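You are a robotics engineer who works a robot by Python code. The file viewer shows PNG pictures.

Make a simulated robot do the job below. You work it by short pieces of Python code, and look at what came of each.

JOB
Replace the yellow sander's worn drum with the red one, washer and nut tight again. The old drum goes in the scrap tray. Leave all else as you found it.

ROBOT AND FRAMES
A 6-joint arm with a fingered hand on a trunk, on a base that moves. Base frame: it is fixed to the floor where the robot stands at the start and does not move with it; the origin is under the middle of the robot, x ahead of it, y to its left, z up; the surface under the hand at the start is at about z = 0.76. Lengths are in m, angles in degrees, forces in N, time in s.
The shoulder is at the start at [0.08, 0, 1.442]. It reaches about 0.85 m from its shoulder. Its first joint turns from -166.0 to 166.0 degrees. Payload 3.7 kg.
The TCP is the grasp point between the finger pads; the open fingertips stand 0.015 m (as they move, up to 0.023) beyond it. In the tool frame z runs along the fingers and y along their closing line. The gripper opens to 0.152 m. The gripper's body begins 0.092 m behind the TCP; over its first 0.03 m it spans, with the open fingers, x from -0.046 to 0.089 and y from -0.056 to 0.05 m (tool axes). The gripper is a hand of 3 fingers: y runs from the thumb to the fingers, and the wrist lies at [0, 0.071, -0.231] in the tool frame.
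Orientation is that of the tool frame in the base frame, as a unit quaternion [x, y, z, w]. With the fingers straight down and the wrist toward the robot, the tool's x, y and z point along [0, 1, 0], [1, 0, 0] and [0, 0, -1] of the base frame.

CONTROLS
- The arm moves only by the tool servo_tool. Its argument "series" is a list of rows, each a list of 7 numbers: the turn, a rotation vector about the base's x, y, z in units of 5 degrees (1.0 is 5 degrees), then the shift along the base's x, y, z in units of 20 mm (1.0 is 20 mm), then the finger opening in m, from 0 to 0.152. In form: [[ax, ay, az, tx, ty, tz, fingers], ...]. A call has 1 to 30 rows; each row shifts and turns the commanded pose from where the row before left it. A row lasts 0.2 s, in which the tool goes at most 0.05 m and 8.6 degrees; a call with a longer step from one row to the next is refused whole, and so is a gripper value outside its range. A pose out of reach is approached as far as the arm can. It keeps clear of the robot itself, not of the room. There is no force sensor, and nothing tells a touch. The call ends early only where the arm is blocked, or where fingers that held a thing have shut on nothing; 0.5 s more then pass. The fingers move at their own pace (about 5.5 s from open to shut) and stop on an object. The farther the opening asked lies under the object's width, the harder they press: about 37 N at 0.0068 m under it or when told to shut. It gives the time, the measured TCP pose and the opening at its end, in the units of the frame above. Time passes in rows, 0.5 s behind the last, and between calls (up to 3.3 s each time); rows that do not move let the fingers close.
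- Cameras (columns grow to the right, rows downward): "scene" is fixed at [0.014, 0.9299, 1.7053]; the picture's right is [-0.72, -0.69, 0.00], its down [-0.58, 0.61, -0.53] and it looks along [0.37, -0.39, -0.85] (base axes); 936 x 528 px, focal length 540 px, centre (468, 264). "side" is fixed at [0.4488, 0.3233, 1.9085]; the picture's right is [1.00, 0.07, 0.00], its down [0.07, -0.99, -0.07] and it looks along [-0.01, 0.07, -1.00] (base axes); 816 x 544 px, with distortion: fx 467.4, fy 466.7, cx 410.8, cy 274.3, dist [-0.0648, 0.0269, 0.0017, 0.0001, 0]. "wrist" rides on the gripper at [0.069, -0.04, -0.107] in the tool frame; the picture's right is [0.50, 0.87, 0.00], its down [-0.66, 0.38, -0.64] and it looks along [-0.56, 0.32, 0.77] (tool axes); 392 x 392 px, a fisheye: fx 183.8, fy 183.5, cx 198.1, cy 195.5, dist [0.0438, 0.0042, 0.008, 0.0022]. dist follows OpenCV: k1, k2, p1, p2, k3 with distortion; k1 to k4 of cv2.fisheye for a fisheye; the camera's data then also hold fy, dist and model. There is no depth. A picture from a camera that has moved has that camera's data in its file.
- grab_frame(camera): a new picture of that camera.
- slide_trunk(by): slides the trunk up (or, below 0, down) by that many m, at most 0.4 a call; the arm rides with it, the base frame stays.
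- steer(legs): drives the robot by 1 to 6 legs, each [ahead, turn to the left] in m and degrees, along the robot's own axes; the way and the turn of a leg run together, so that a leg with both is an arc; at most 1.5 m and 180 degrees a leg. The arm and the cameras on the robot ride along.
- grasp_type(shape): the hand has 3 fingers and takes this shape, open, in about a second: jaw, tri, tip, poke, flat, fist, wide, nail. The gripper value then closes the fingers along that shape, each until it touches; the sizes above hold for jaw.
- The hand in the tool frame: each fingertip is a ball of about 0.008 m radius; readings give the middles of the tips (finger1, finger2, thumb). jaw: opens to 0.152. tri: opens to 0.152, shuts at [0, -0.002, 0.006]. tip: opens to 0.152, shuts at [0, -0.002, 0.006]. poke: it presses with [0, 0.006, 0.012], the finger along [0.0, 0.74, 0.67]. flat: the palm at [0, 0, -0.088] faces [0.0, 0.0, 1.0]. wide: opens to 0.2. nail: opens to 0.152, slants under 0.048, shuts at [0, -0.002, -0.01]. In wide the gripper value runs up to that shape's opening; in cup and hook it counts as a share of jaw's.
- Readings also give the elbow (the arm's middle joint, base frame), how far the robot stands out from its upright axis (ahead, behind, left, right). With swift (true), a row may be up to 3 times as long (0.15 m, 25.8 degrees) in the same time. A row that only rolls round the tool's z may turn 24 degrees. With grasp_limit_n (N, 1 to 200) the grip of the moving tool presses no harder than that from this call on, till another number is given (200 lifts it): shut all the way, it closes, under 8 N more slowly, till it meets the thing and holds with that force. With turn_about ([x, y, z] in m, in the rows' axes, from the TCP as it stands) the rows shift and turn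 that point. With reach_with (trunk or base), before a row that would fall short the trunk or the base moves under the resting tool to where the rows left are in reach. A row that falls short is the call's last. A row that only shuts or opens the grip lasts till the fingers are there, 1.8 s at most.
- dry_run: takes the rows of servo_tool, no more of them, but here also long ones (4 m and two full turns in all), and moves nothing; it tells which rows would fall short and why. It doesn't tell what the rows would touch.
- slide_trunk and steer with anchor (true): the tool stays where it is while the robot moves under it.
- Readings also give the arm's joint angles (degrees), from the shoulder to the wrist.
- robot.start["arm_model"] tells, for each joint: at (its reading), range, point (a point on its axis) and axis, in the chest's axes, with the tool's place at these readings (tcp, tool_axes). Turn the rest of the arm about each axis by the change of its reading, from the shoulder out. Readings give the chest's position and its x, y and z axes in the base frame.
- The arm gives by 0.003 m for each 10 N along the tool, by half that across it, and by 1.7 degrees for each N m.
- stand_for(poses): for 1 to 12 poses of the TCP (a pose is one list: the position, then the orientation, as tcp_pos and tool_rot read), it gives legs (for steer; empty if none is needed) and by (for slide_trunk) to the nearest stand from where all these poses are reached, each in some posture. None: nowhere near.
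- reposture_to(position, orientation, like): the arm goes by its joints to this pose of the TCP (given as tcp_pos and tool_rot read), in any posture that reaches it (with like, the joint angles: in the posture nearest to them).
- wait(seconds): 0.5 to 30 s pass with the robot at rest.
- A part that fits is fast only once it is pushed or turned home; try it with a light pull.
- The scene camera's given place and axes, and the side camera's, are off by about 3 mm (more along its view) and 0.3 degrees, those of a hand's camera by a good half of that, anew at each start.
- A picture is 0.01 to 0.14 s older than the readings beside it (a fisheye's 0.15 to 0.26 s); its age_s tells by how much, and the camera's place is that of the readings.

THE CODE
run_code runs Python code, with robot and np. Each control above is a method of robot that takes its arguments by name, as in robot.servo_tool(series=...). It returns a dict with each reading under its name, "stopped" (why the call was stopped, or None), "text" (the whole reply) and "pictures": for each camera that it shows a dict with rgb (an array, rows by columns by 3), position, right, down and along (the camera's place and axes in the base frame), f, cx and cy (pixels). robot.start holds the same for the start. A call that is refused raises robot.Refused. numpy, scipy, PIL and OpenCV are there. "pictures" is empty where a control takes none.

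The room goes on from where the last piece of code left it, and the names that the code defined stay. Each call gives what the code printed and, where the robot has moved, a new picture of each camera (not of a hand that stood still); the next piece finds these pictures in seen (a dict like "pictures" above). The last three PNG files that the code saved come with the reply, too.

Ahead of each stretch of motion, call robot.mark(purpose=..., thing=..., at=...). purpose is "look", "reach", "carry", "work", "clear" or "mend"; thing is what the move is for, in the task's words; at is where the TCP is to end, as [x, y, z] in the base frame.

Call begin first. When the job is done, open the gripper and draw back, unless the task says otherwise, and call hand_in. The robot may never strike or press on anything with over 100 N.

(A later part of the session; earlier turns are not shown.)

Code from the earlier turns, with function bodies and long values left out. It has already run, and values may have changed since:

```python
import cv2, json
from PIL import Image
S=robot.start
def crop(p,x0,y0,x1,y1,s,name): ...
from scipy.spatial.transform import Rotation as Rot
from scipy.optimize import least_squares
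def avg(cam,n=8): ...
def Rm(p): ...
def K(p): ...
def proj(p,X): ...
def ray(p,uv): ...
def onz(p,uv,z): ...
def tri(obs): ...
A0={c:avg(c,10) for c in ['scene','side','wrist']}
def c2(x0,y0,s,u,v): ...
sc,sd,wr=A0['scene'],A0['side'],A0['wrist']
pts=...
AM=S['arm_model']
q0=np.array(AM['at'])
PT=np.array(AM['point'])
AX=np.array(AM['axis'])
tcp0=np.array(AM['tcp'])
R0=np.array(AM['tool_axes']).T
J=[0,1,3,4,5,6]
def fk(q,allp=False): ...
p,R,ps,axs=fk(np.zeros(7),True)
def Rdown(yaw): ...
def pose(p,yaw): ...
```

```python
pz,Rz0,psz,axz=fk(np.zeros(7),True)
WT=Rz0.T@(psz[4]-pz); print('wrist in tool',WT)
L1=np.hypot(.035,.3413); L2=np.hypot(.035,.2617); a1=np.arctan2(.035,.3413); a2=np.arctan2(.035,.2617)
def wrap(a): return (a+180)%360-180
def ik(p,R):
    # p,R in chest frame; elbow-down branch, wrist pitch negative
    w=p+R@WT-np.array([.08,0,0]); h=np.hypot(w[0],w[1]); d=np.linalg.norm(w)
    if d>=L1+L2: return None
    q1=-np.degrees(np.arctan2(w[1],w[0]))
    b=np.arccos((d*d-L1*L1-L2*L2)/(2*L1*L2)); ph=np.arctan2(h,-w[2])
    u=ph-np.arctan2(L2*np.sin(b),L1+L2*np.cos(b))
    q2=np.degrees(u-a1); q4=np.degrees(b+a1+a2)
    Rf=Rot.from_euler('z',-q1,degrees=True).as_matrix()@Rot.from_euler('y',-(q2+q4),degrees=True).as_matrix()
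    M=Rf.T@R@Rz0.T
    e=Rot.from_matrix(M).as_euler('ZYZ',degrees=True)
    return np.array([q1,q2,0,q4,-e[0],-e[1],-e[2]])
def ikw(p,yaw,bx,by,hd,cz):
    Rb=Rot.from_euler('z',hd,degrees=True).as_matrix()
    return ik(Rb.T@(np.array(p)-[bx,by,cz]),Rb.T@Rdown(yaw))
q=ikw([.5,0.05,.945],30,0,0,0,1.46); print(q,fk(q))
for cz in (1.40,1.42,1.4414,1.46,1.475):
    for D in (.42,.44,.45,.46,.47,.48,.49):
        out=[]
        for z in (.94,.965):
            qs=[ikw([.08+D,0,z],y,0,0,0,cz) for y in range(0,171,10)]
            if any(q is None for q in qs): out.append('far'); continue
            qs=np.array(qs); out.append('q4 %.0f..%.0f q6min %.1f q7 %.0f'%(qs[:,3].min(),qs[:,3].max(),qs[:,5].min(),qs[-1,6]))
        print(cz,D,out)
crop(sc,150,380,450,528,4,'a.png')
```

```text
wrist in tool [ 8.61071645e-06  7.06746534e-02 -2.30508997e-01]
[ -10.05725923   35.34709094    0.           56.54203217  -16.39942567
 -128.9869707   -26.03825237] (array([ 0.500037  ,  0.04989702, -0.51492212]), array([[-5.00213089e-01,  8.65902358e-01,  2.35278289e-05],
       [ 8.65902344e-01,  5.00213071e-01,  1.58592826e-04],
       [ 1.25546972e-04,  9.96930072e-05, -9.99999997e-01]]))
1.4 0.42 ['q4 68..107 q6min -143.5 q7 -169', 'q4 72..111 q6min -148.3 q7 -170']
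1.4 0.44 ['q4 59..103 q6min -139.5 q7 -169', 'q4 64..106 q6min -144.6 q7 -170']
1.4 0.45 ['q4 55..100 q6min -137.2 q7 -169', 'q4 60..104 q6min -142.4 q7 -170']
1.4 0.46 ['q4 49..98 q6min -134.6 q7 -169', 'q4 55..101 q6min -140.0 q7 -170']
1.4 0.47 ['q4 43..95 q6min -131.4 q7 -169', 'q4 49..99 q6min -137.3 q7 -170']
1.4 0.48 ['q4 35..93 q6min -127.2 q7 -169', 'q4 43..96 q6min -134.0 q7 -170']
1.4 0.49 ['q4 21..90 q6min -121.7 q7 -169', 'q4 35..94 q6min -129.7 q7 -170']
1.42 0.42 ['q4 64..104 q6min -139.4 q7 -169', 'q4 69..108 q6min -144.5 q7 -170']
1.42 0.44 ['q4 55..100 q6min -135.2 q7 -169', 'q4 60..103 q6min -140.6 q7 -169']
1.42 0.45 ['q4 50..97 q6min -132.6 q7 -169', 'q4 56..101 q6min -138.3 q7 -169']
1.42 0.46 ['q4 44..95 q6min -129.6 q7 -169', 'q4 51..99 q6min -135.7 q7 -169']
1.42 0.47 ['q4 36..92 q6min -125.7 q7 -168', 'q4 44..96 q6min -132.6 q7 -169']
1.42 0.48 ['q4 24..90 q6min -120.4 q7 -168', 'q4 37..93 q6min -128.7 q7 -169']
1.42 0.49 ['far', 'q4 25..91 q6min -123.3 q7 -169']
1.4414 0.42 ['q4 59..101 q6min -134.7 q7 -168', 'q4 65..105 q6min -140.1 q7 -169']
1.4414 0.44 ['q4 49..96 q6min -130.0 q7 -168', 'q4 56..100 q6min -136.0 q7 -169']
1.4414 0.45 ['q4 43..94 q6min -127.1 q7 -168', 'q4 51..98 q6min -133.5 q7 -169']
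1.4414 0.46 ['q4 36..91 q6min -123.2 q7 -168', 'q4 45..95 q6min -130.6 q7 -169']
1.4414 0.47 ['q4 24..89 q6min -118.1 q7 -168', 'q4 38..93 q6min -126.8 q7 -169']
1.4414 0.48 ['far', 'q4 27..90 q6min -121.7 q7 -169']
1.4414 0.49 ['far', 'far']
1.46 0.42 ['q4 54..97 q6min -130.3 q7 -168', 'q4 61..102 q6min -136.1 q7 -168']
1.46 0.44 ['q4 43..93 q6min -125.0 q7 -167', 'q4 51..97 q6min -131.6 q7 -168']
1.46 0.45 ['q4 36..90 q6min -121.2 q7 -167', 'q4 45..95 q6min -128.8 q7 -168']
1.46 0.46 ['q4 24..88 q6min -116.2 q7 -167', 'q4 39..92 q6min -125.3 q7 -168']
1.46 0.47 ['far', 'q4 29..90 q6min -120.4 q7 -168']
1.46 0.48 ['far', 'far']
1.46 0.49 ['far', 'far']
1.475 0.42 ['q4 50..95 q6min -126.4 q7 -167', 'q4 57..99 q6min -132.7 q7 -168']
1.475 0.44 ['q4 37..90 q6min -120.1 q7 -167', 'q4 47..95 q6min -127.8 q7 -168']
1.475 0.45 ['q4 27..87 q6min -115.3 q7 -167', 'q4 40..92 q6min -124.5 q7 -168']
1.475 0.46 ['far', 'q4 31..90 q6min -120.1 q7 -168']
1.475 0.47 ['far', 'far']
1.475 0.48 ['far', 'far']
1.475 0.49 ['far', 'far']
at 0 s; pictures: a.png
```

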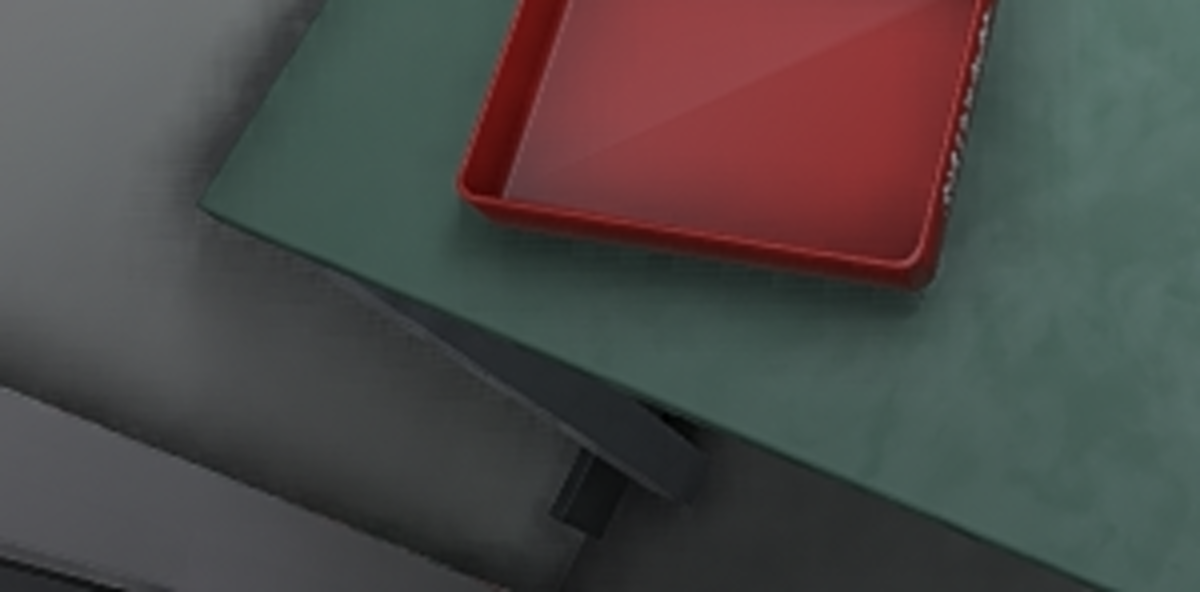

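```python
def ok(q,m4=33): return q is not None and q[3]>=m4 and q[3]<140 and q[5]>=-112 and abs(q[6])<=169 and abs(q[4])<160 and abs(q[0])<160 and q[5]<-15
for cz in (1.30,1.35,1.40,1.4414,1.47):
    s=''
    for D in (.45,.47,.48,.49,.50,.52,.54,.56):
        ys=[y for y in range(0,180,2) if all(ok(ikw([.08+D,0,z],-y,0,0,0,cz)) for z in (.935,.965))]
        s+=f' D{D}:{(min(ys),max(ys)) if ys else None}'
    print(cz,s)
nn=np.array([.919,.395]);tt=np.array([-.395,.919])
for n_,t_ in ((.18,.28),(.19,.28),(.20,.26),(.16,.28)):
    sh=n_*nn+t_*tt; hd=np.degrees(np.arctan2(sh[1],sh[0])); b=sh*(1-.08/np.linalg.norm(sh))
    print('sh',sh,'base',b,hd,'n',b@nn)
    for nm,p in (('sp',[.472,.598,.94]),('sphi',[.472,.598,1.02]),('red',[.605,.196,.805]),('tray',[.37,.845,.805]),('plate',[.43,.53,.87]),('table',[.42,.40,.765])):
        s=''
        for cz in (1.25,1.30,1.35,1.40,1.44):
            ys=[y for y in range(-200,30,2) if ok(ikw(p,y,b[0],b[1],hd,cz)) and ikw(p,y,b[0],b[1],hd,cz)[6]>0]
            s+=f' {cz}:{(min(ys),max(ys)) if ys else None}'
        print('  ',nm,round(np.linalg.norm(np.array(p[:2])-sh),3),s)
```

```text
1.3  D0.45:(124, 164) D0.47:(118, 164) D0.48:(114, 166) D0.49:(112, 166) D0.5:(108, 166) D0.52:(102, 166) D0.54:(94, 166) D0.56:(82, 168)
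1.35  D0.45:(108, 166) D0.47:(102, 166) D0.48:(100, 166) D0.49:(98, 168) D0.5:(94, 168) D0.52:(88, 168) D0.54:(76, 168) D0.56:(86, 168)
1.4  D0.45:(94, 168) D0.47:(90, 168) D0.48:(86, 168) D0.49:(84, 168) D0.5:(80, 168) D0.52:(68, 168) D0.54:(86, 170) D0.56:(102, 170)
1.4414  D0.45:(82, 170) D0.47:(76, 170) D0.48:(72, 170) D0.49:(66, 170) D0.5:(68, 170) D0.52:(86, 170) D0.54:(102, 170) D0.56:(118, 170)
1.47  D0.45:(72, 170) D0.47:(62, 170) D0.48:(64, 170) D0.49:(74, 170) D0.5:(82, 170) D0.52:(98, 170) D0.54:(116, 170) D0.56:(134, 172)
sh [0.05482 0.32842] base [0.0416486  0.24951174] 80.52353306112694 n 0.13683219919337578
   sp 0.497  1.25:(-132, -84) 1.3:(-134, -70) 1.35:(-136, -56) 1.4:(-136, -38) 1.44:(-138, -30)
   sphi 0.497  1.25:(-128, -128) 1.3:(-130, -94) 1.35:(-132, -78) 1.4:(-134, -64) 1.44:(-136, -54)
   red 0.566  1.25:(-184, -114) 1.3:(-184, -132) 1.35:(-186, -160) 1.4:None 1.44:None
   tray 0.605  1.25:(-112, -76) 1.3:(-114, -108) 1.35:None 1.4:None 1.44:None
   plate 0.426  1.25:(-138, -86) 1.3:(-140, -72) 1.35:(-140, -58) 1.4:(-142, -42) 1.44:(-144, -4)
   table 0.372  1.25:(-158, -82) 1.3:(-160, -68) 1.35:(-160, -48) 1.4:(-162, -4) 1.44:(-162, -60)
sh [0.06401 0.33237] base [0.04888108 0.25381355] 79.09906478756511 n 0.1451780668673817
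   sp 0.487  1.25:(-132, -86) 1.3:(-134, -72) 1.35:(-134, -58) 1.4:(-136, -42) 1.44:(-138, -18)
   sphi 0.487  1.25:None 1.3:(-130, -98) 1.35:(-132, -80) 1.4:(-134, -66) 1.44:(-136, -56)
   red 0.558  1.25:(-184, -108) 1.3:(-186, -126) 1.35:(-186, -152) 1.4:None 1.44:None
   tray 0.597  1.25:(-112, -68) 1.3:(-112, -92) 1.35:None 1.4:None 1.44:None
   plate 0.416  1.25:(-138, -88) 1.3:(-140, -74) 1.35:(-140, -60) 1.4:(-142, -44) 1.44:(-142, -20)
   table 0.362  1.25:(-158, -84) 1.3:(-160, -70) 1.35:(-160, -52) 1.4:(-162, 10) 1.44:(-164, -52)
sh [0.0811  0.31794] base [0.06132678 0.24042213] 75.69016730440704 n 0.15132604960489943
   sp 0.481  1.25:(-128, -86) 1.3:(-130, -72) 1.35:(-132, -58) 1.4:(-134, -42) 1.44:(-134, -20)
   sphi 0.481  1.25:None 1.3:(-128, -100) 1.35:(-130, -80) 1.4:(-132, -66) 1.44:(-132, -56)
   red 0.538  1.25:(-182, -90) 1.3:(-184, -108) 1.35:(-184, -132) 1.4:(-186, -170) 1.44:None
   tray 0.601  1.25:(-110, -70) 1.3:(-110, -96) 1.35:None 1.4:None 1.44:None
   plate 0.408  1.25:(-134, -86) 1.3:(-136, -72) 1.35:(-138, -58) 1.4:(-140, -42) 1.44:(-140, -24)
   table 0.349  1.25:(-156, -82) 1.3:(-158, -70) 1.35:(-158, -52) 1.4:(-160, 0) 1.44:(-160, -34)
sh [0.03644 0.32052] base [0.027403   0.24103206] 83.51387803629233 n 0.12039101713796048
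   sp 0.516  1.25:(-132, -76) 1.3:(-134, -64) 1.35:(-136, -48) 1.4:(-136, -30) 1.44:(-138, -48)
   sphi 0.516  1.25:(-130, -104) 1.3:(-132, -86) 1.35:(-134, -72) 1.4:(-134, -58) 1.44:(-136, -46)
   red 0.582  1.25:(-182, -126) 1.3:(-184, -146) 1.35:None 1.4:None 1.44:None
   tray 0.622  1.25:(-114, -98) 1.3:None 1.35:None 1.4:None 1.44:None
   plate 0.446  1.25:(-138, -82) 1.3:(-140, -68) 1.35:(-142, -54) 1.4:(-142, -34) 1.44:(-144, -24)
   table 0.392  1.25:(-158, -80) 1.3:(-158, -64) 1.35:(-160, -40) 1.4:(-162, -38) 1.44:(-162, -78)
at 0 s; pictures: none, as the robot has not moved
```

```python
from scipy.interpolate import PchipInterpolator
print(S['tcp_pos'],S['tool_rot'])
ST=dict(p=np.array([.4508,.3952,1.0932]),yaw=0.0,g=0.152)
LOG=[]
def yawof(q):
    R=Rot.from_quat(q).as_matrix(); return np.degrees(np.arctan2(R[1,1],R[0,1])),np.degrees(R[:2,2])
def rep(r,tag=''):
    LOG.append((tag,{k:v for k,v in r.items()},dict(p=ST['p'].copy(),yaw=ST['yaw'],g=ST['g'])))
    y,t=yawof(r['tool_rot'])
    print(tag,'t',r['clock'],'stop',r['stopped'],'tcp',np.round(r['tcp_pos'],4),'err mm',np.round((np.array(r['tcp_pos'])-ST['p'])*1e3,1),'yaw %.2f (cmd %.1f)'%(y,ST['yaw']),'tilt',np.round(t,2),'open',r['opening'])
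    print('    q',r['joint angles'],'cz',r['chest position'][2],'tips',np.round(np.array(r['fingertips'])*1e3,1).tolist())
def mkrows(path):
    # path: list of (x,y,z,yaw,g)
    rows=[];p=ST['p'].copy();y=ST['yaw']
    for w in path:
        d=(np.array(w[:3])-p)/.02
        rows.append([0,0,float((w[3]-y)/5),*map(float,d),float(w[4])]); p=np.array(w[:3],float);y=w[3]
    return rows
def run(path,tag='',**kw):
    r=None
    for i in range(0,len(path),30):
        seg=path[i:i+30]
        r=robot.servo_tool(series=mkrows(seg),**kw)
        ST.update(p=np.array(seg[-1][:3],float),yaw=float(seg[-1][3]),g=float(seg[-1][4]))
        rep(r,tag)
        if r['stopped']: print(r['text']); break
    return r
def prof(n,a=.3):
    # trapezoid speed profile, n samples ending at 1
    t=np.arange(1,n+1)/n; v=1/(1-a)
    return np.where(t<a,v*t*t/(2*a),np.where(t>1-a,1-v*(1-t)**2/(2*a),v*(t-a/2)))
def line(p,yaw,g,n,frm=None,a=.3):
    f=np.r_[ST['p'],ST['yaw']] if frm is None else np.array(frm[:4],float)
    e=np.r_[p,yaw]
    return [tuple(f+(e-f)*s)+(g,) for s in prof(n,a)]
def bez(ctrl,yaw,g,n,frm=None,a=.3):
    from math import comb
    f=np.r_[ST['p'],ST['yaw']] if frm is None else np.array(frm[:4],float)
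    C=np.array([f[:3]]+[np.array(c,float) for c in ctrl]);m=len(C)-1
    u=np.linspace(0,1,400);B=sum(comb(m,i)*(u**i*(1-u)**(m-i))[:,None]*C[i] for i in range(m+1))
    L=np.r_[0,np.cumsum(np.linalg.norm(np.diff(B,axis=0),axis=1))];L/=L[-1]
    return [tuple(np.interp(s,L,B[:,k]) for k in range(3))+(f[3]+(yaw-f[3])*s,g) for s in prof(n,a)]
path=line([.43,.52,1.04],-108,.042,18,a=.2)
print(robot.dry_run(series=mkrows(path))['text'])
sh=.19*nn+.29*tt; hd=np.degrees(np.arctan2(sh[1],sh[0])); print(sh,hd,np.linalg.norm(sh)-.08)
for s in (0,.5,1): print(ikw([.43,.52,1.04],-108,0,0,hd*s,1.4414))
for s in (.5,1):
    b=sh*(1-.08/np.linalg.norm(sh))*s; print(ikw([.43,.52,1.04],-108,b[0],b[1],hd,1.4414))
for w in path: print(np.round(w,3),ikw(w[:3],w[3],0,0,0,1.4414))
```

```text
[0.4511, 0.3954, 1.0934] [0.708, 0.706, 0.0, 0.0]
would fall short: row 5, 7, 9, 11, 13, 15, 17 (row 5: joint 3 at its end (1 is at the shoulder); short by 0.008 m and 8.0 degrees; another posture of the arm reaches the last pose; with reach_with the robot looks for a place from which the rows are in reach)
fingertips at the last pose, as now bent (base frame): [[0.487, 0.458, 1.033], [0.348, 0.503, 1.033], [0.456, 0.6, 1.033]]
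[0.06006 0.34156] 80.02704826525519 0.2668002843136089
[-54.06603807  53.50830431   0.          44.96523385  13.15519307
 -60.52829197 159.50115279]
[ -9.14837413  45.96339963   0.          60.62956342  15.45264447
 -69.57694212 156.59475688]
[ 36.5422897   49.05912744   0.          54.27897932  19.32489312
 -68.11096929 149.93952325]
[ 46.86030685  30.18771743   0.          91.22405197  23.79183291
 -88.39390749 147.61579951]
[  62.30820637   18.66389687    0.          111.29865242   32.228895
 -101.79849114  140.51503158]
[ 0.451  0.396  1.093 -1.042  0.042] [ -41.8427808    67.75994783    0.           25.20375917   30.56081199
 -120.67319645   52.17433881]
[ 0.45   0.4    1.091 -4.167  0.042] [ -41.87569412   67.27097835    0.           25.96834583   32.02683979
 -119.27032198   55.45008342]
[ 0.449  0.406  1.089 -9.375  0.042] [ -41.96378162   66.28238689    0.           27.62789126   34.25803439
 -116.93972991   60.8835587 ]
[  0.448   0.414   1.085 -16.5     0.042] [ -42.15777207   64.72075883    0.           30.35233812   36.81301385
 -113.63895341   68.19693433]
[  0.446   0.423   1.081 -24.      0.042] [ -42.46306215   62.96866884    0.           33.43869452   38.81384588
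 -109.92431169   75.68306929]
[  0.445   0.432   1.078 -31.5     0.042] [ -42.88173028   61.20925354    0.           36.51533848   40.07628863
 -105.94143953   82.93884557]
[  0.443   0.44    1.074 -39.      0.042] [ -43.42215696   59.50685091    0.           39.44031825   40.59873715
 -101.71679633   89.99619594]
[ 4.42e-01  4.49e-01  1.07e+00 -4.65e+01  4.20e-02] [-44.09075556  57.90679557   0.          42.11678184  40.39509018
 -97.29631533  96.91420906]
[ 4.400e-01  4.580e-01  1.067e+00 -5.400e+01  4.200e-02] [-44.89143062  56.44632991   0.          44.46801276  39.48446065
 -92.73252485 103.76773472]
[ 4.390e-01  4.660e-01  1.063e+00 -6.150e+01  4.200e-02] [-45.82499741  55.15990109   0.          46.42530544  37.88511739
 -88.07980483 110.64109916]
[ 4.380e-01  4.750e-01  1.059e+00 -6.900e+01  4.200e-02] [-46.88861319  54.08202947   0.          47.92131216  35.61131148
 -83.39313338 117.62487924]
[ 4.360e-01  4.840e-01  1.056e+00 -7.650e+01  4.200e-02] [-48.07529097  53.24924097   0.          48.8853917   32.67216926
 -78.72801735 124.81423795]
[ 4.350e-01  4.920e-01  1.052e+00 -8.400e+01  4.200e-02] [-49.37358234  52.70194691   0.          49.2389047   29.07228742
 -74.14013936 132.30773224]
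[ 4.330e-01  5.010e-01  1.048e+00 -9.150e+01  4.200e-02] [-50.76752019  52.48714958   0.          48.88843932  24.8139674
 -69.68324921 140.20585998]
[ 4.3200e-01  5.0900e-01  1.0450e+00 -9.8625e+01  4.2000e-02] [-52.16199202  52.64423888   0.          47.7942697   20.16206766
 -65.6123284  148.17551294]
[ 4.31000e-01  5.15000e-01  1.04200e+00 -1.03833e+02  4.20000e-02] [-53.21281143  53.02063478   0.          46.44244726  16.39208596
 -62.75060985 154.3390653 ]
[ 4.30000e-01  5.19000e-01  1.04100e+00 -1.06958e+02  4.20000e-02] [-53.85197196  53.3693441    0.          45.37083652  13.98263564
 -61.07880416 158.19021869]
[ 4.30e-01  5.20e-01  1.04e+00 -1.08e+02  4.20e-02] [-54.06603807  53.50830431   0.          44.96523385  13.15519307
 -60.52829197 159.50115279]
at 0 s; pictures: scene, wrist, side
```

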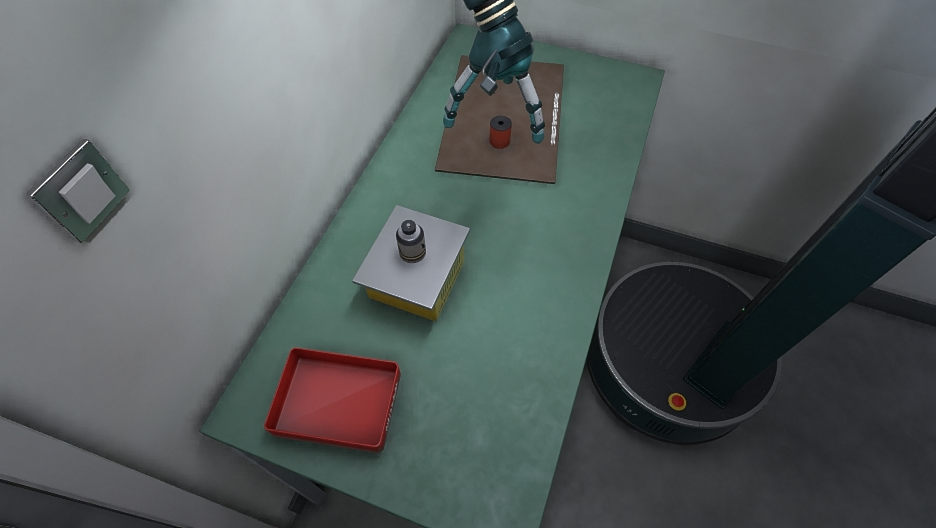

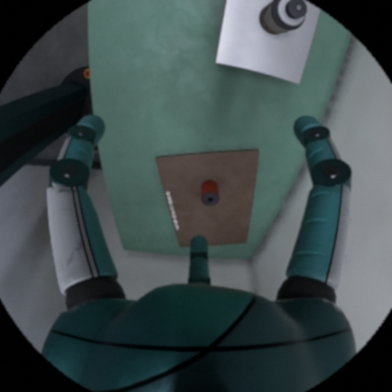

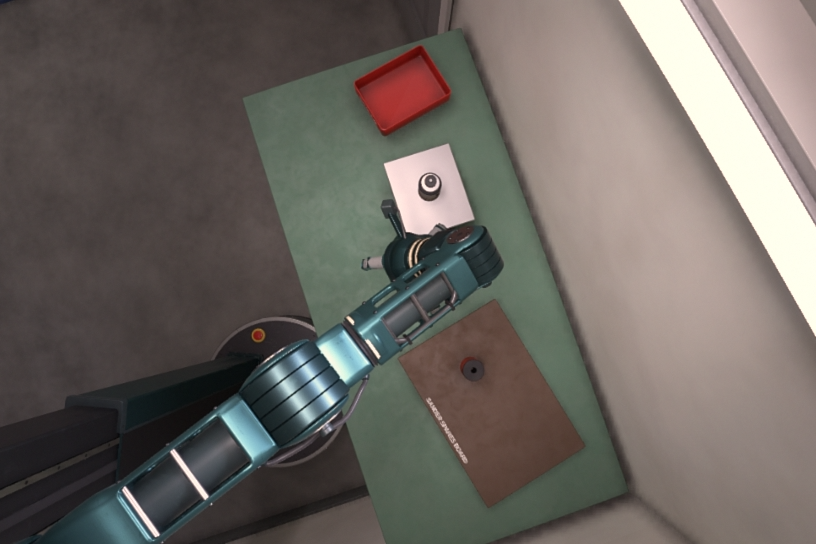

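```python
np.set_printoptions(suppress=True,linewidth=200)
qe=ikw([.43,.52,1.04],-108,0,0,0,1.4414)
T=np.array(S['fingertips'])
for s in np.linspace(0,1,11):
    p,R=fk(q0+(qe-q0)*s); p=p+[0,0,1.4414]
    print(np.round(p,3),np.round(R[:,2],2),np.round((T@R.T+p)[:,2].min(),3))
```

```text
[0.451 0.395 1.093] [-0.  0. -1.] 1.086
[0.465 0.399 1.081] [ 0.09 -0.08 -0.99] 1.067
[0.474 0.403 1.072] [ 0.15 -0.15 -0.98] 1.05
[0.479 0.409 1.065] [ 0.19 -0.21 -0.96] 1.037
[0.48  0.416 1.059] [ 0.2  -0.25 -0.95] 1.027
[0.477 0.426 1.053] [ 0.19 -0.28 -0.94] 1.02
[0.472 0.439 1.048] [ 0.16 -0.28 -0.95] 1.016
[0.463 0.454 1.043] [ 0.12 -0.25 -0.96] 1.016
[0.453 0.473 1.04 ] [ 0.08 -0.19 -0.98] 1.018
[0.442 0.495 1.039] [ 0.04 -0.11 -0.99] 1.025
[0.43 0.52 1.04] [-0.  0. -1.] 1.034
at 0 s; pictures: none, as the robot has not moved
```

```python
robot.mark(purpose='reach',thing='nut',at=[0.472,0.598,0.945])
ps_=pose([.43,.52,1.04],-108)
r=robot.reposture_to(position=ps_[:3],orientation=ps_[3:],like=[float(x) for x in qe])
ST.update(p=np.array([.43,.52,1.04]),yaw=-108.)
rep(r,'repost'); print(r['text'])
```

```text
repost t 2.8 stop None tcp [0.4299 0.5203 1.039 ] err mm [-0.1  0.3 -1. ] yaw -108.30 (cmd -108.0) tilt [ 0.08 -0.24] open 0.1519
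    q [-54.2, 53.5, 0.0, 44.7, 12.8, -60.3, 159.9] cz 1.4416 tips [[73.0, 42.3, 6.3], [-72.8, 42.2, 6.1], [0.1, -84.0, 5.3]]
clock: 2.8
tcp_pos: [0.4299, 0.5203, 1.039]
tool_rot: [0.987, -0.159, 0.001, 0.002]
opening: 0.1519
shape: jaw
fingertips: [[0.073, 0.0423, 0.0063], [-0.0728, 0.0422, 0.0061], [0.0001, -0.084, 0.0053]]
joint angles: [-54.2, 53.5, 0.0, 44.7, 12.8, -60.3, 159.9]
elbow: [0.2546, 0.238, 1.268]
trunk travel left (down, up): [-0.802, 0.038]
robot x, y, heading: [-0.0033, 0.0004, 0.2]
stands out: [0.537, 0.268, 0.612, 0.304]
chest position: [-0.0006, 0.0009, 1.4416]
chest axes: [[1.0, 0.0, -0.0001], [0.0, 1.0, -0.0002], [0.0001, 0.0002, 1.0]]
at 3 s; pictures: scene, wrist, side
```

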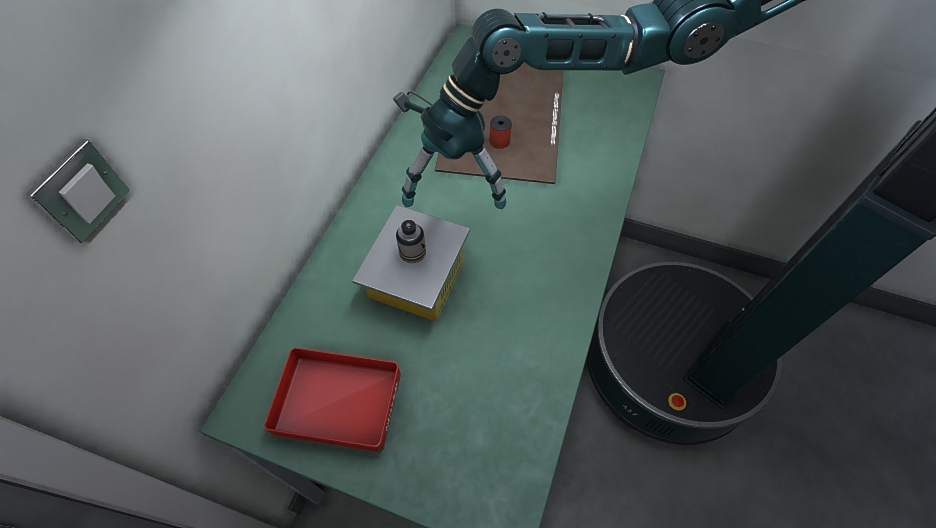

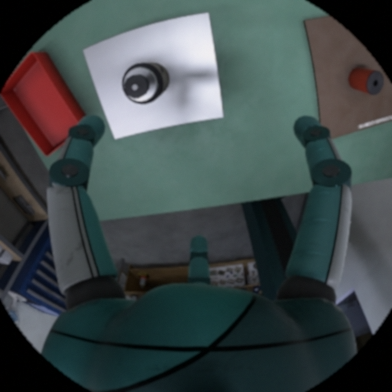

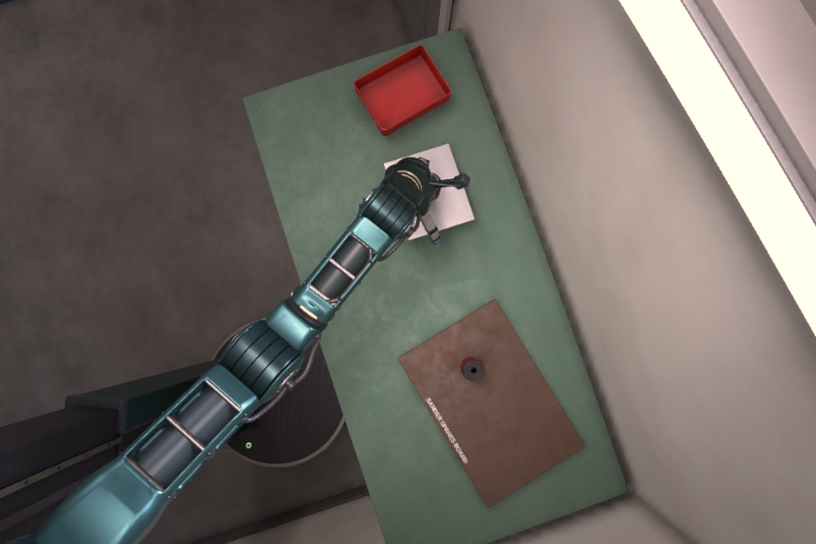

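```python
A1={c:avg(c,6) for c in ['scene','side','wrist']}; A1['r']=r
r=robot.steer(legs=[[0,80],[0.265,0]],anchor=True)
rep(r,'steer'); print(r['text'])
```

```text
steer t 20.0 stop None tcp [0.4314 0.5244 1.0398] err mm [ 1.4  4.4 -0.2] yaw -107.83 (cmd -108.0) tilt [-0.21  0.15] open 0.1519
    q [63.8, 19.7, 0.0, 109.4, 32.5, -101.4, 139.9] cz 1.4416 tips [[73.0, 42.3, 6.3], [-72.8, 42.2, 6.1], [0.1, -84.0, 5.3]]
clock: 20.0
tcp_pos: [0.4314, 0.5244, 1.0398]
tool_rot: [0.988, -0.155, -0.002, -0.001]
opening: 0.1519
shape: jaw
fingertips: [[0.073, 0.0423, 0.0063], [-0.0728, 0.0422, 0.0061], [0.0001, -0.084, 0.0053]]
joint angles: [63.8, 19.7, 0.0, 109.4, 32.5, -101.4, 139.9]
elbow: [0.1962, 0.3893, 1.1316]
trunk travel left (down, up): [-0.802, 0.038]
robot x, y, heading: [0.0399, 0.2702, 80.9]
stands out: [0.409, 0.268, 0.304, 0.447]
chest position: [0.0418, 0.2669, 1.4416]
chest axes: [[0.1541, 0.9881, -0.0002], [-0.9881, 0.1541, 0.0], [0.0001, 0.0002, 1.0]]
at 20 s; pictures: scene, wrist, side
```

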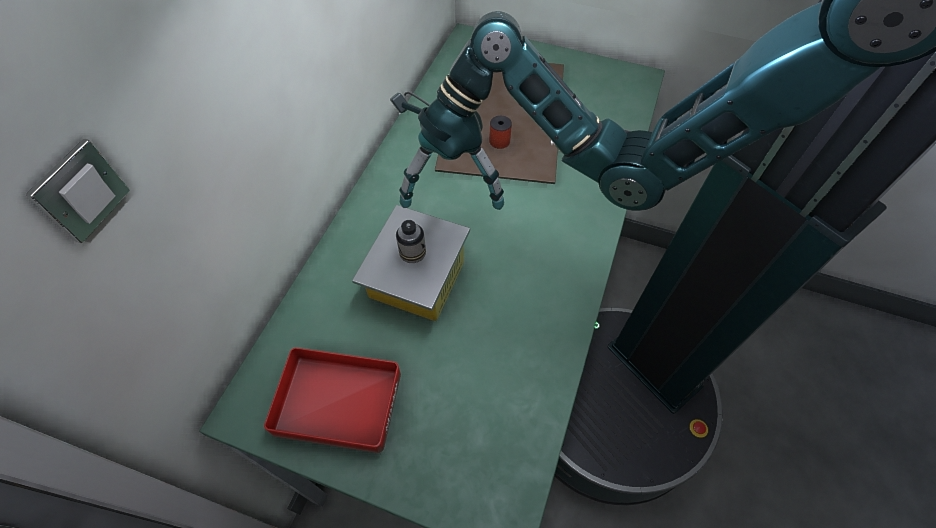

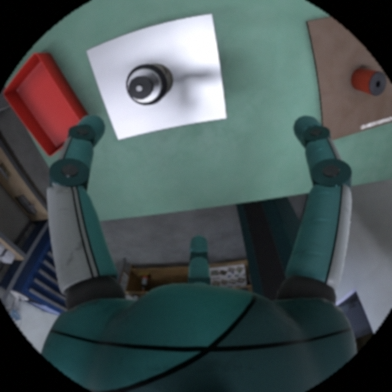

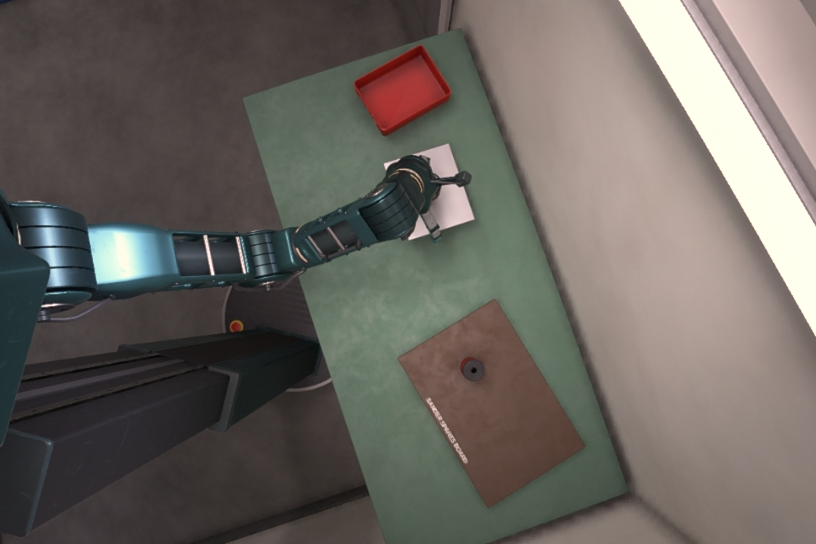

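```python
A2={c:avg(c,6) for c in ['scene','side','wrist']}; A2['r']=r; A0['r']=S
for A in (A0,A1,A2):
    w=A['wrist'];R=Rot.from_quat(A['r']['tool_rot']).as_matrix()
    print(R.T@(w['position']-A['r']['tcp_pos']),(Rm(w)@R).round(4).ravel(),A['r']['tool_rot'])
crop(A2['wrist'],115,52,185,116,14,'a.png')
crop(A2['wrist'],30,90,370,330,3,'b.png')
crop(A2['scene'],380,80,520,230,6,'c.png')
```

```text
[ 0.06918572 -0.04049588 -0.1064    ] [ 0.5022  0.8647 -0.0021 -0.6628  0.3834 -0.6433 -0.5555  0.3244  0.7656] [0.708, 0.706, 0.0, 0.0]
[ 0.06830118 -0.03948364 -0.10846613] [ 0.5002  0.8659  0.0023 -0.6618  0.384  -0.6439 -0.5585  0.3205  0.7651] [0.987, -0.159, 0.001, 0.002]
[ 0.06904887 -0.03878666 -0.10744272] [ 0.4997  0.8662  0.0003 -0.6629  0.3826 -0.6436 -0.5576  0.3214  0.7654] [0.988, -0.155, -0.002, -0.001]
at 20 s; pictures: a.png, b.png, c.png
```

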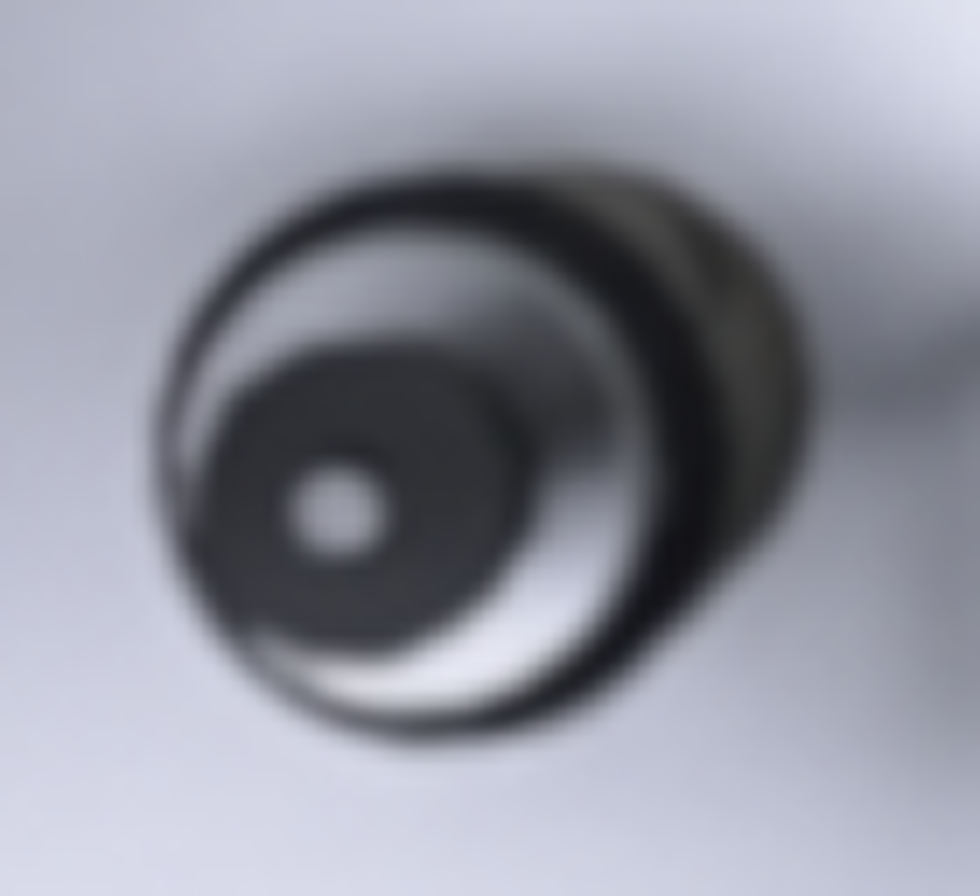

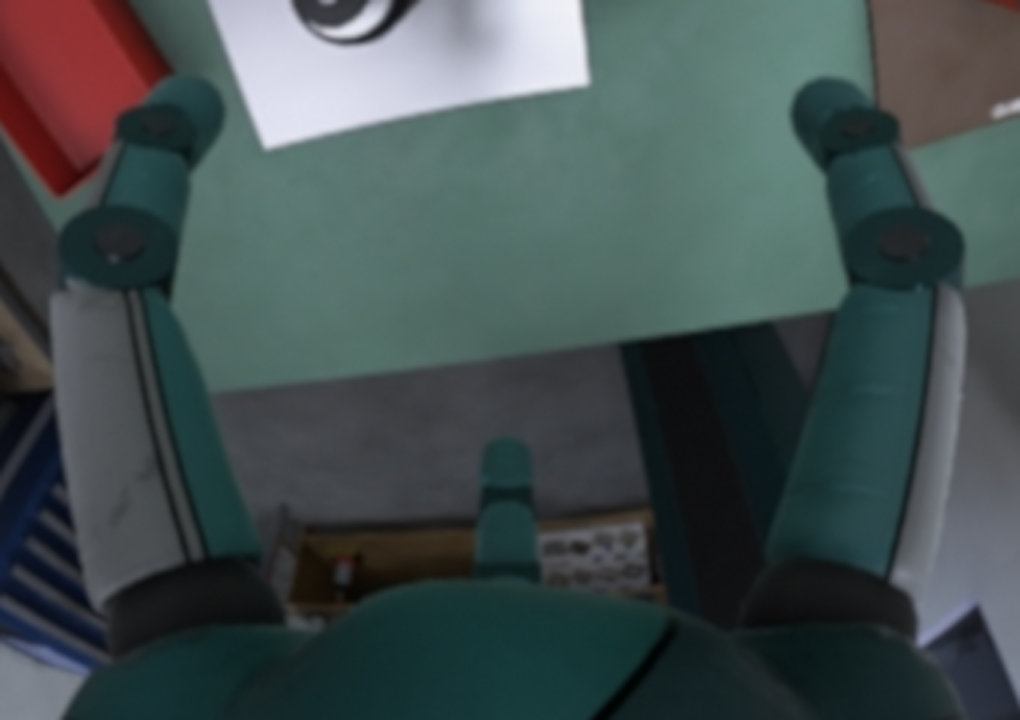

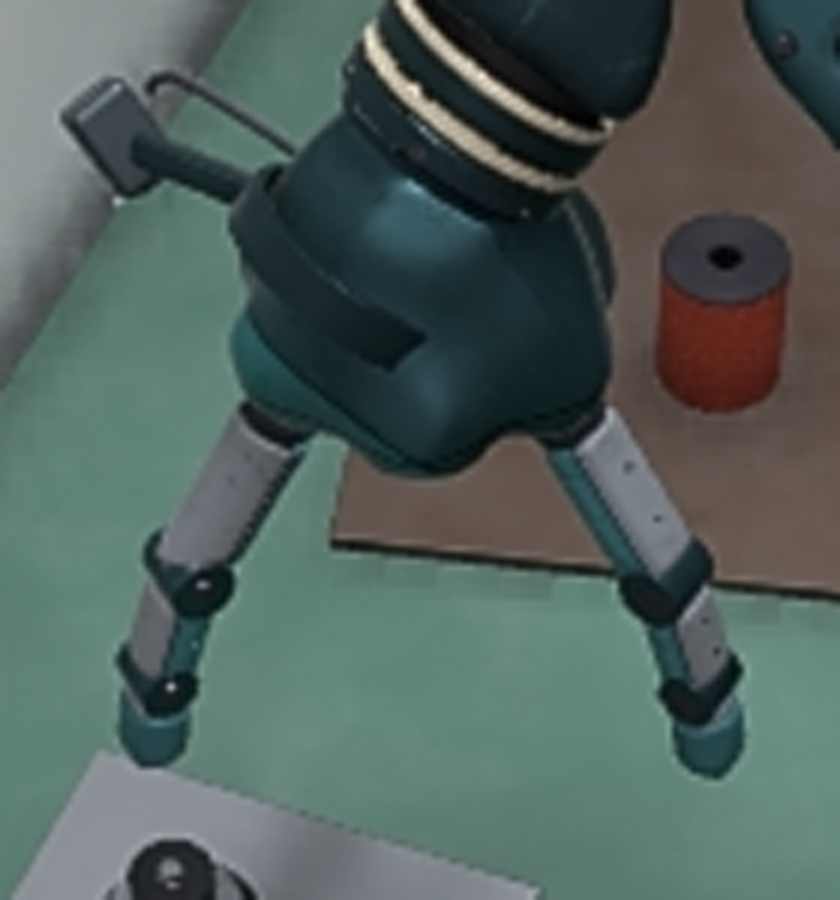

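```python
from scipy.ndimage import map_coordinates, gaussian_filter
c40,s40=np.cos(np.radians(40.05)),np.sin(np.radians(40.05)); c30=np.cos(np.radians(30))
CR=np.array([[.5,c30,0],[-c40*c30,c40*.5,-s40],[-s40*c30,s40*.5,c40]]); CP=np.array([.0690,-.0398,-.1072])
def toolpose(w):
    R=Rm(w).T@CR; p=w['position']-R@CP
    return p,R
def tp(w):
    p,R=toolpose(w); return np.round(p,4),round(np.degrees(np.arctan2(R[1,1],R[0,1])),2),np.round(np.degrees(R[:2,2]),2)
for A in (A0,A1,A2): print(tp(A['wrist']))
def adj(p,d):
    q=dict(p); R=Rm(p); q['position']=p['position']+R.T@d[:3]
    R2=Rot.from_rotvec(d[3:]).as_matrix().T@R
    q['right'],q['down'],q['along']=R2; return q
def lin(p):
    if 'lin' not in p: p['lin']=(p.get('f32',p['rgb']).astype(np.float32))
    return p['lin']
def edge(p,uv,nrm,w=2.5,pol=0):
    im=lin(p); s=np.arange(-w-1,w+1.01,.125)
    xy=uv[None]+s[:,None]*nrm[None]
    H,W=im.shape[:2]
    if xy.min()<2 or xy[:,0].max()>W-3 or xy[:,1].max()>H-3: return None
    if 'spl' not in p:
        from scipy.ndimage import spline_filter
        p['spl']=[spline_filter(gaussian_filter(im[...,c],.5)) for c in range(3)]
    v=np.stack([map_coordinates(p['spl'][c],[xy[:,1],xy[:,0]],order=3,prefilter=False) for c in range(3)],1)
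    d=(v[8:]-v[:-8]); g=np.linalg.norm(d,axis=1) if pol==0 else pol*d.sum(1)/1.73
    ss=s[4:-4]; i=np.argmax(g)
    if i==0 or i==len(g)-1 or g[i]<8: return None
    o=.5*(g[i-1]-g[i+1])/(g[i-1]-2*g[i]+g[i+1]-1e-9)
    return uv+(ss[i]+o*.125)*nrm
def blob(p,uv,rad,sign=1):
    g=lin(p).mean(2)*sign; uv=np.array(uv,float)
    for it in range(5):
        xs=np.arange(-rad,rad+.01,.25); X,Y=np.meshgrid(xs,xs); m=X**2+Y**2<=rad*rad
        v=map_coordinates(g,[Y+uv[1],X+uv[0]],order=1)
        lo=np.percentile(v[m],30); hi=v[m].max(); w=np.clip(v-(lo+.4*(hi-lo)),0,.4*(hi-lo))*m
        uv=uv+[(w*X).sum()/w.sum(),(w*Y).sum()/w.sum()]
    return uv
V={'sc':('scene',A0['scene']),'sd':('side',A0['side']),'w0':('wrist',A0['wrist']),'w1':('wrist',A1['wrist']),'w2':('wrist',A2['wrist'])}
PO=[]
for k,(c,p) in V.items():
    for nm,X,sg,rr in (('tip',[.4719,.5978,.9501],1,.006),('red',[.605,.1955,.8227],-1,.011)):
        u=proj(p,X)[0]; rad=max(3.5,rr*p['f']/np.linalg.norm(X-p['position']))
        b=blob(p,u,rad,sg); PO.append((k,nm,b)); print(k,nm,u.round(2),b.round(2))
PAR=dict(scene=np.zeros(6),side=np.zeros(6),wrist=np.zeros(6),tip=np.array([.4719,.5978,.9501]),red=np.array([.605,.1955,.8227]),
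         plate=np.array([.472,.598,.859,np.radians(22.1),.0785,.0935]),board=np.array([.663,.113,.762,np.radians(35.3),.14,.21]))
def rectpt(r,side,s):
    c,sn=np.cos(r[3]),np.sin(r[3]); l=[(1,s),(-1,s),(s,1),(s,-1)][side]
    a,b=l[0]*r[4]+0*s,l[1]*r[5]+0*s
    return np.stack([r[0]+c*a-sn*b,r[1]+sn*a+c*b,r[2]+0*s],1)
def collect(PAR):
    E=[]
    for k,(c,p) in V.items():
        lin(p); edge(p,np.array([50.,50]),np.array([1.,0])); q=adj(p,PAR[c])
        for nm in ('plate','board'):
            for sd_ in range(4):
                s=np.linspace(-.92,.92,24); X=rectpt(PAR[nm],sd_,s); u=proj(q,X); t=proj(q,rectpt(PAR[nm],sd_,s+.01))-u
                out=X[12]+X[11]-2*PAR[nm][:3]; out/=np.linalg.norm(out)
                if nm=='board' and (q['position']-X[12])@out>0.1*(q['position'][2]-.76): continue
                n=np.c_[t[:,1],-t[:,0]]; n/=np.linalg.norm(n,axis=1,keepdims=True)
                n*=np.sign(((proj(q,X+out*.001)-u)*n).sum(1))[:,None]
                o=[]
                for i in range(len(s)):
                    if c=='wrist' and np.hypot(*(u[i]-196))>205: continue
                    e=edge(p,u[i],n[i],2.5,-1 if nm=='plate' else 0)
                    if e is not None: o.append((s[i],*e,*n[i]))
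                if len(o)>3: E.append((k,nm,sd_,np.array(o)))
    return E
def solve(PAR,E,extra=None):
    keys=list(PAR); sz=[len(PAR[k]) for k in keys]; x0=np.concatenate([PAR[k] for k in keys])
    def un(x): return dict(zip(keys,np.split(x,np.cumsum(sz)[:-1])))
    def f(x):
        Q=un(x); cams={k:adj(p,Q[c]) for k,(c,p) in V.items()}; res=[]
        for k,nm,b in PO: res.append((proj(cams[k],Q[nm][:3])[0]-b)/.2)
        for k,nm,sd_,o in E: res.append(((proj(cams[k],rectpt(Q[nm],sd_,o[:,0]))-o[:,1:3])*o[:,3:5]).sum(1)/.5)
        for c,m in (('scene',1),('side',1),('wrist',.6)): res.append(Q[c]/(m*np.array([.003,.003,.005,.0052,.0052,.0052])))
        if extra: res+=extra(Q,cams)
        return np.concatenate(res)
    s=least_squares(f,x0,loss='cauchy',f_scale=1.5,x_scale=1e-3)
    sig=un(np.sqrt(np.diag(np.linalg.pinv(s.jac.T@s.jac))))
    return un(s.x),sig,s.fun
for it in range(3):
    E=collect(PAR); PAR,sig,fun=solve(PAR,E)
for k in PAR: print(k,PAR[k].round(4),sig[k].round(4))
print(np.median(abs(fun)),fun[:20].round(1))
```

```text
(array([0.4508, 0.3958, 1.0926]), np.float64(-0.02), array([0.09, 0.07]))
(array([0.429 , 0.5204, 1.0403]), np.float64(-108.29), array([ 0.02, -0.12]))
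(array([0.4311, 0.5235, 1.0401]), np.float64(-107.85), array([-0.22,  0.16]))
sc tip [408.94 224.16] [407.91 224.36]
sc red [502.21 123.05] [500.41 122.49]
sd tip [430.99 178.62] [430.29 179.79]
sd red [474.61 368.94] [473.41 370.03]
w0 tip [297.28   7.62] [298.4    7.07]
w0 red [210.15 199.24] [209.85 199.11]
w1 tip [133.21  89.47] [134.38  86.89]
w1 red [374.27  81.05] [375.11  82.79]
w2 tip [136.57  90.88] [138.69  88.18]
w2 red [375.94  84.07] [377.59  83.75]
scene [ 0.0002 -0.0005 -0.0038 -0.0021  0.0019  0.0067] [0.0019 0.0022 0.004  0.0019 0.0017 0.0028]
side [0.0006 0.0003 0.001  0.0016 0.0017 0.0001] [0.0022 0.0022 0.0037 0.002  0.002  0.0024]
wrist [-0.001  -0.0004  0.0031 -0.0013  0.0008 -0.0003] [0.0006 0.0015 0.0018 0.0014 0.0019 0.002 ]
tip [0.4727 0.5972 0.9475] [0.0004 0.0006 0.0027]
red [0.6046 0.1945 0.8216] [0.0009 0.0014 0.0033]
plate [0.4726 0.5974 0.8558 0.3821 0.079  0.0942] [0.0003 0.0006 0.003  0.0027 0.0004 0.0004]
board [0.6623 0.1129 0.759  0.6141 0.1409 0.2121] [0.0013 0.0018 0.0037 0.0026 0.0007 0.0011]
0.2870688401491182 [ -0.3  -0.3   0.4   0.1  -0.2   0.2  -0.1   0.1  -0.4  -0.    1.1  -0.1   0.2  -0.4   1.9 -10.   -4.4   0.2  -2.1   0.4]
at 20 s; pictures: none, as the robot has not moved
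```

```python
def circ(c,r,a): return np.stack([c[0]+r*np.cos(a),c[1]+r*np.sin(a),c[2]+0*a],1)
def overlay(p,d,circs,x0,y0,x1,y1,s,name,pts=(),gam=1.0):
    q=adj(p,d); im=np.clip(255*(lin(p)[y0:y1,x0:x1]/255)**gam,0,255)
    im=np.clip(cv2.resize(np.ascontiguousarray(im),None,fx=s,fy=s,interpolation=cv2.INTER_CUBIC),0,255).astype(np.uint8)
    cols=[(255,0,0),(0,255,0),(0,128,255),(255,255,0),(255,0,255),(0,255,255),(255,128,0),(255,255,255)]
    for i,(c,r_) in enumerate(circs):
        u=(proj(q,circ(c,r_,np.linspace(0,2*np.pi,48,endpoint=False)))-[x0,y0]+.5)*s-.5
        for a in u: cv2.circle(im,(int(round(a[0])),int(round(a[1]))),1,cols[i%8],-1)
    for X in pts:
        a=((proj(q,X)-[x0,y0]+.5)*s-.5)[0]; cv2.drawMarker(im,(int(a[0]),int(a[1])),(255,255,0),cv2.MARKER_CROSS,10,1)
    if name: Image.fromarray(im).save(name)
    return im
sx,sy=PAR['tip'][:2]
cs=[((sx,sy,.856),.0248),((sx,sy,.919),.0248),((sx,sy,.926),.0195),((sx,sy,.926),.013),((sx,sy,.941),.013),((sx,sy,.9475),.003)]
overlay(A0['scene'],PAR['scene'],cs,385,210,440,270,16,'a.png',gam=.7)
overlay(A2['wrist'],PAR['wrist'],cs,115,52,185,116,14,'b.png',gam=.7)
overlay(A0['wrist'],PAR['wrist'],cs,250,0,320,45,14,'c.png',gam=.7)
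BX,BY,HD=.0418,.2669,np.degrees(np.arctan2(.9881,.1541))
for y in (-142,-140,-138,-135,-100,-45,-40,-35,-30,-25,-20):
    print(y,[None if q is None else q.round(1) for q in (ikw([sx,sy,z],y,BX,BY,HD,1.4416) for z in (.945,.96))])
```

```text
-142 [array([ 51.3,  21.4,   0. ,  84.7,   5.8, -66.5, 171.4]), array([ 51.3,  21.8,   0. ,  87.3,   5.6, -69.5, 171.7])]
-140 [array([ 51.7,  21.4,   0. ,  84.6,   7.4, -66.7, 168.9]), array([ 51.7,  21.9,   0. ,  87.2,   7.2, -69.7, 169.4])]
-138 [array([ 52. ,  21.5,   0. ,  84.5,   9. , -67. , 166.5]), array([ 52. ,  22. ,   0. ,  87.1,   8.8, -70. , 167. ])]
-135 [array([ 52.5,  21.7,   0. ,  84.2,  11.3, -67.5, 162.9]), array([ 52.5,  22.1,   0. ,  86.8,  11.1, -70.4, 163.6])]
-100 [array([ 57.1,  26.2,   0. ,  76.8,  32.8, -79.7, 124.9]), array([ 57.1,  26.5,   0. ,  79.5,  32.5, -82.3, 126.5])]
-45 [array([  57.9,   40.3,    0. ,   51.1,   38.2, -104.9,   73.9]), array([  57.9,   40. ,    0. ,   55. ,   38.8, -107.7,   76.2])]
-40 [array([  57.6,   41.9,    0. ,   48. ,   36.9, -106.6,   69.1]), array([  57.6,   41.5,    0. ,   52.2,   37.6, -109.5,   71.4])]
-35 [array([  57.3,   43.5,    0. ,   44.8,   35.3, -108.1,   64.1]), array([  57.3,   42.9,    0. ,   49.2,   36.2, -111.2,   66.5])]
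-30 [array([  56.9,   45.2,    0. ,   41.3,   33.5, -109.2,   59. ]), array([  56.9,   44.5,    0. ,   46.2,   34.4, -112.6,   61.5])]
-25 [array([  56.5,   47. ,    0. ,   37.6,   31.4, -110.1,   53.9]), array([  56.5,   46. ,    0. ,   43.1,   32.4, -113.8,   56.4])]
-20 [array([  56. ,   49. ,    0. ,   33.6,   29.1, -110.6,   48.6]), array([  56. ,   47.6,    0. ,   39.8,   30.1, -114.8,   51.2])]
at 20 s; pictures: a.png, b.png, c.png
```

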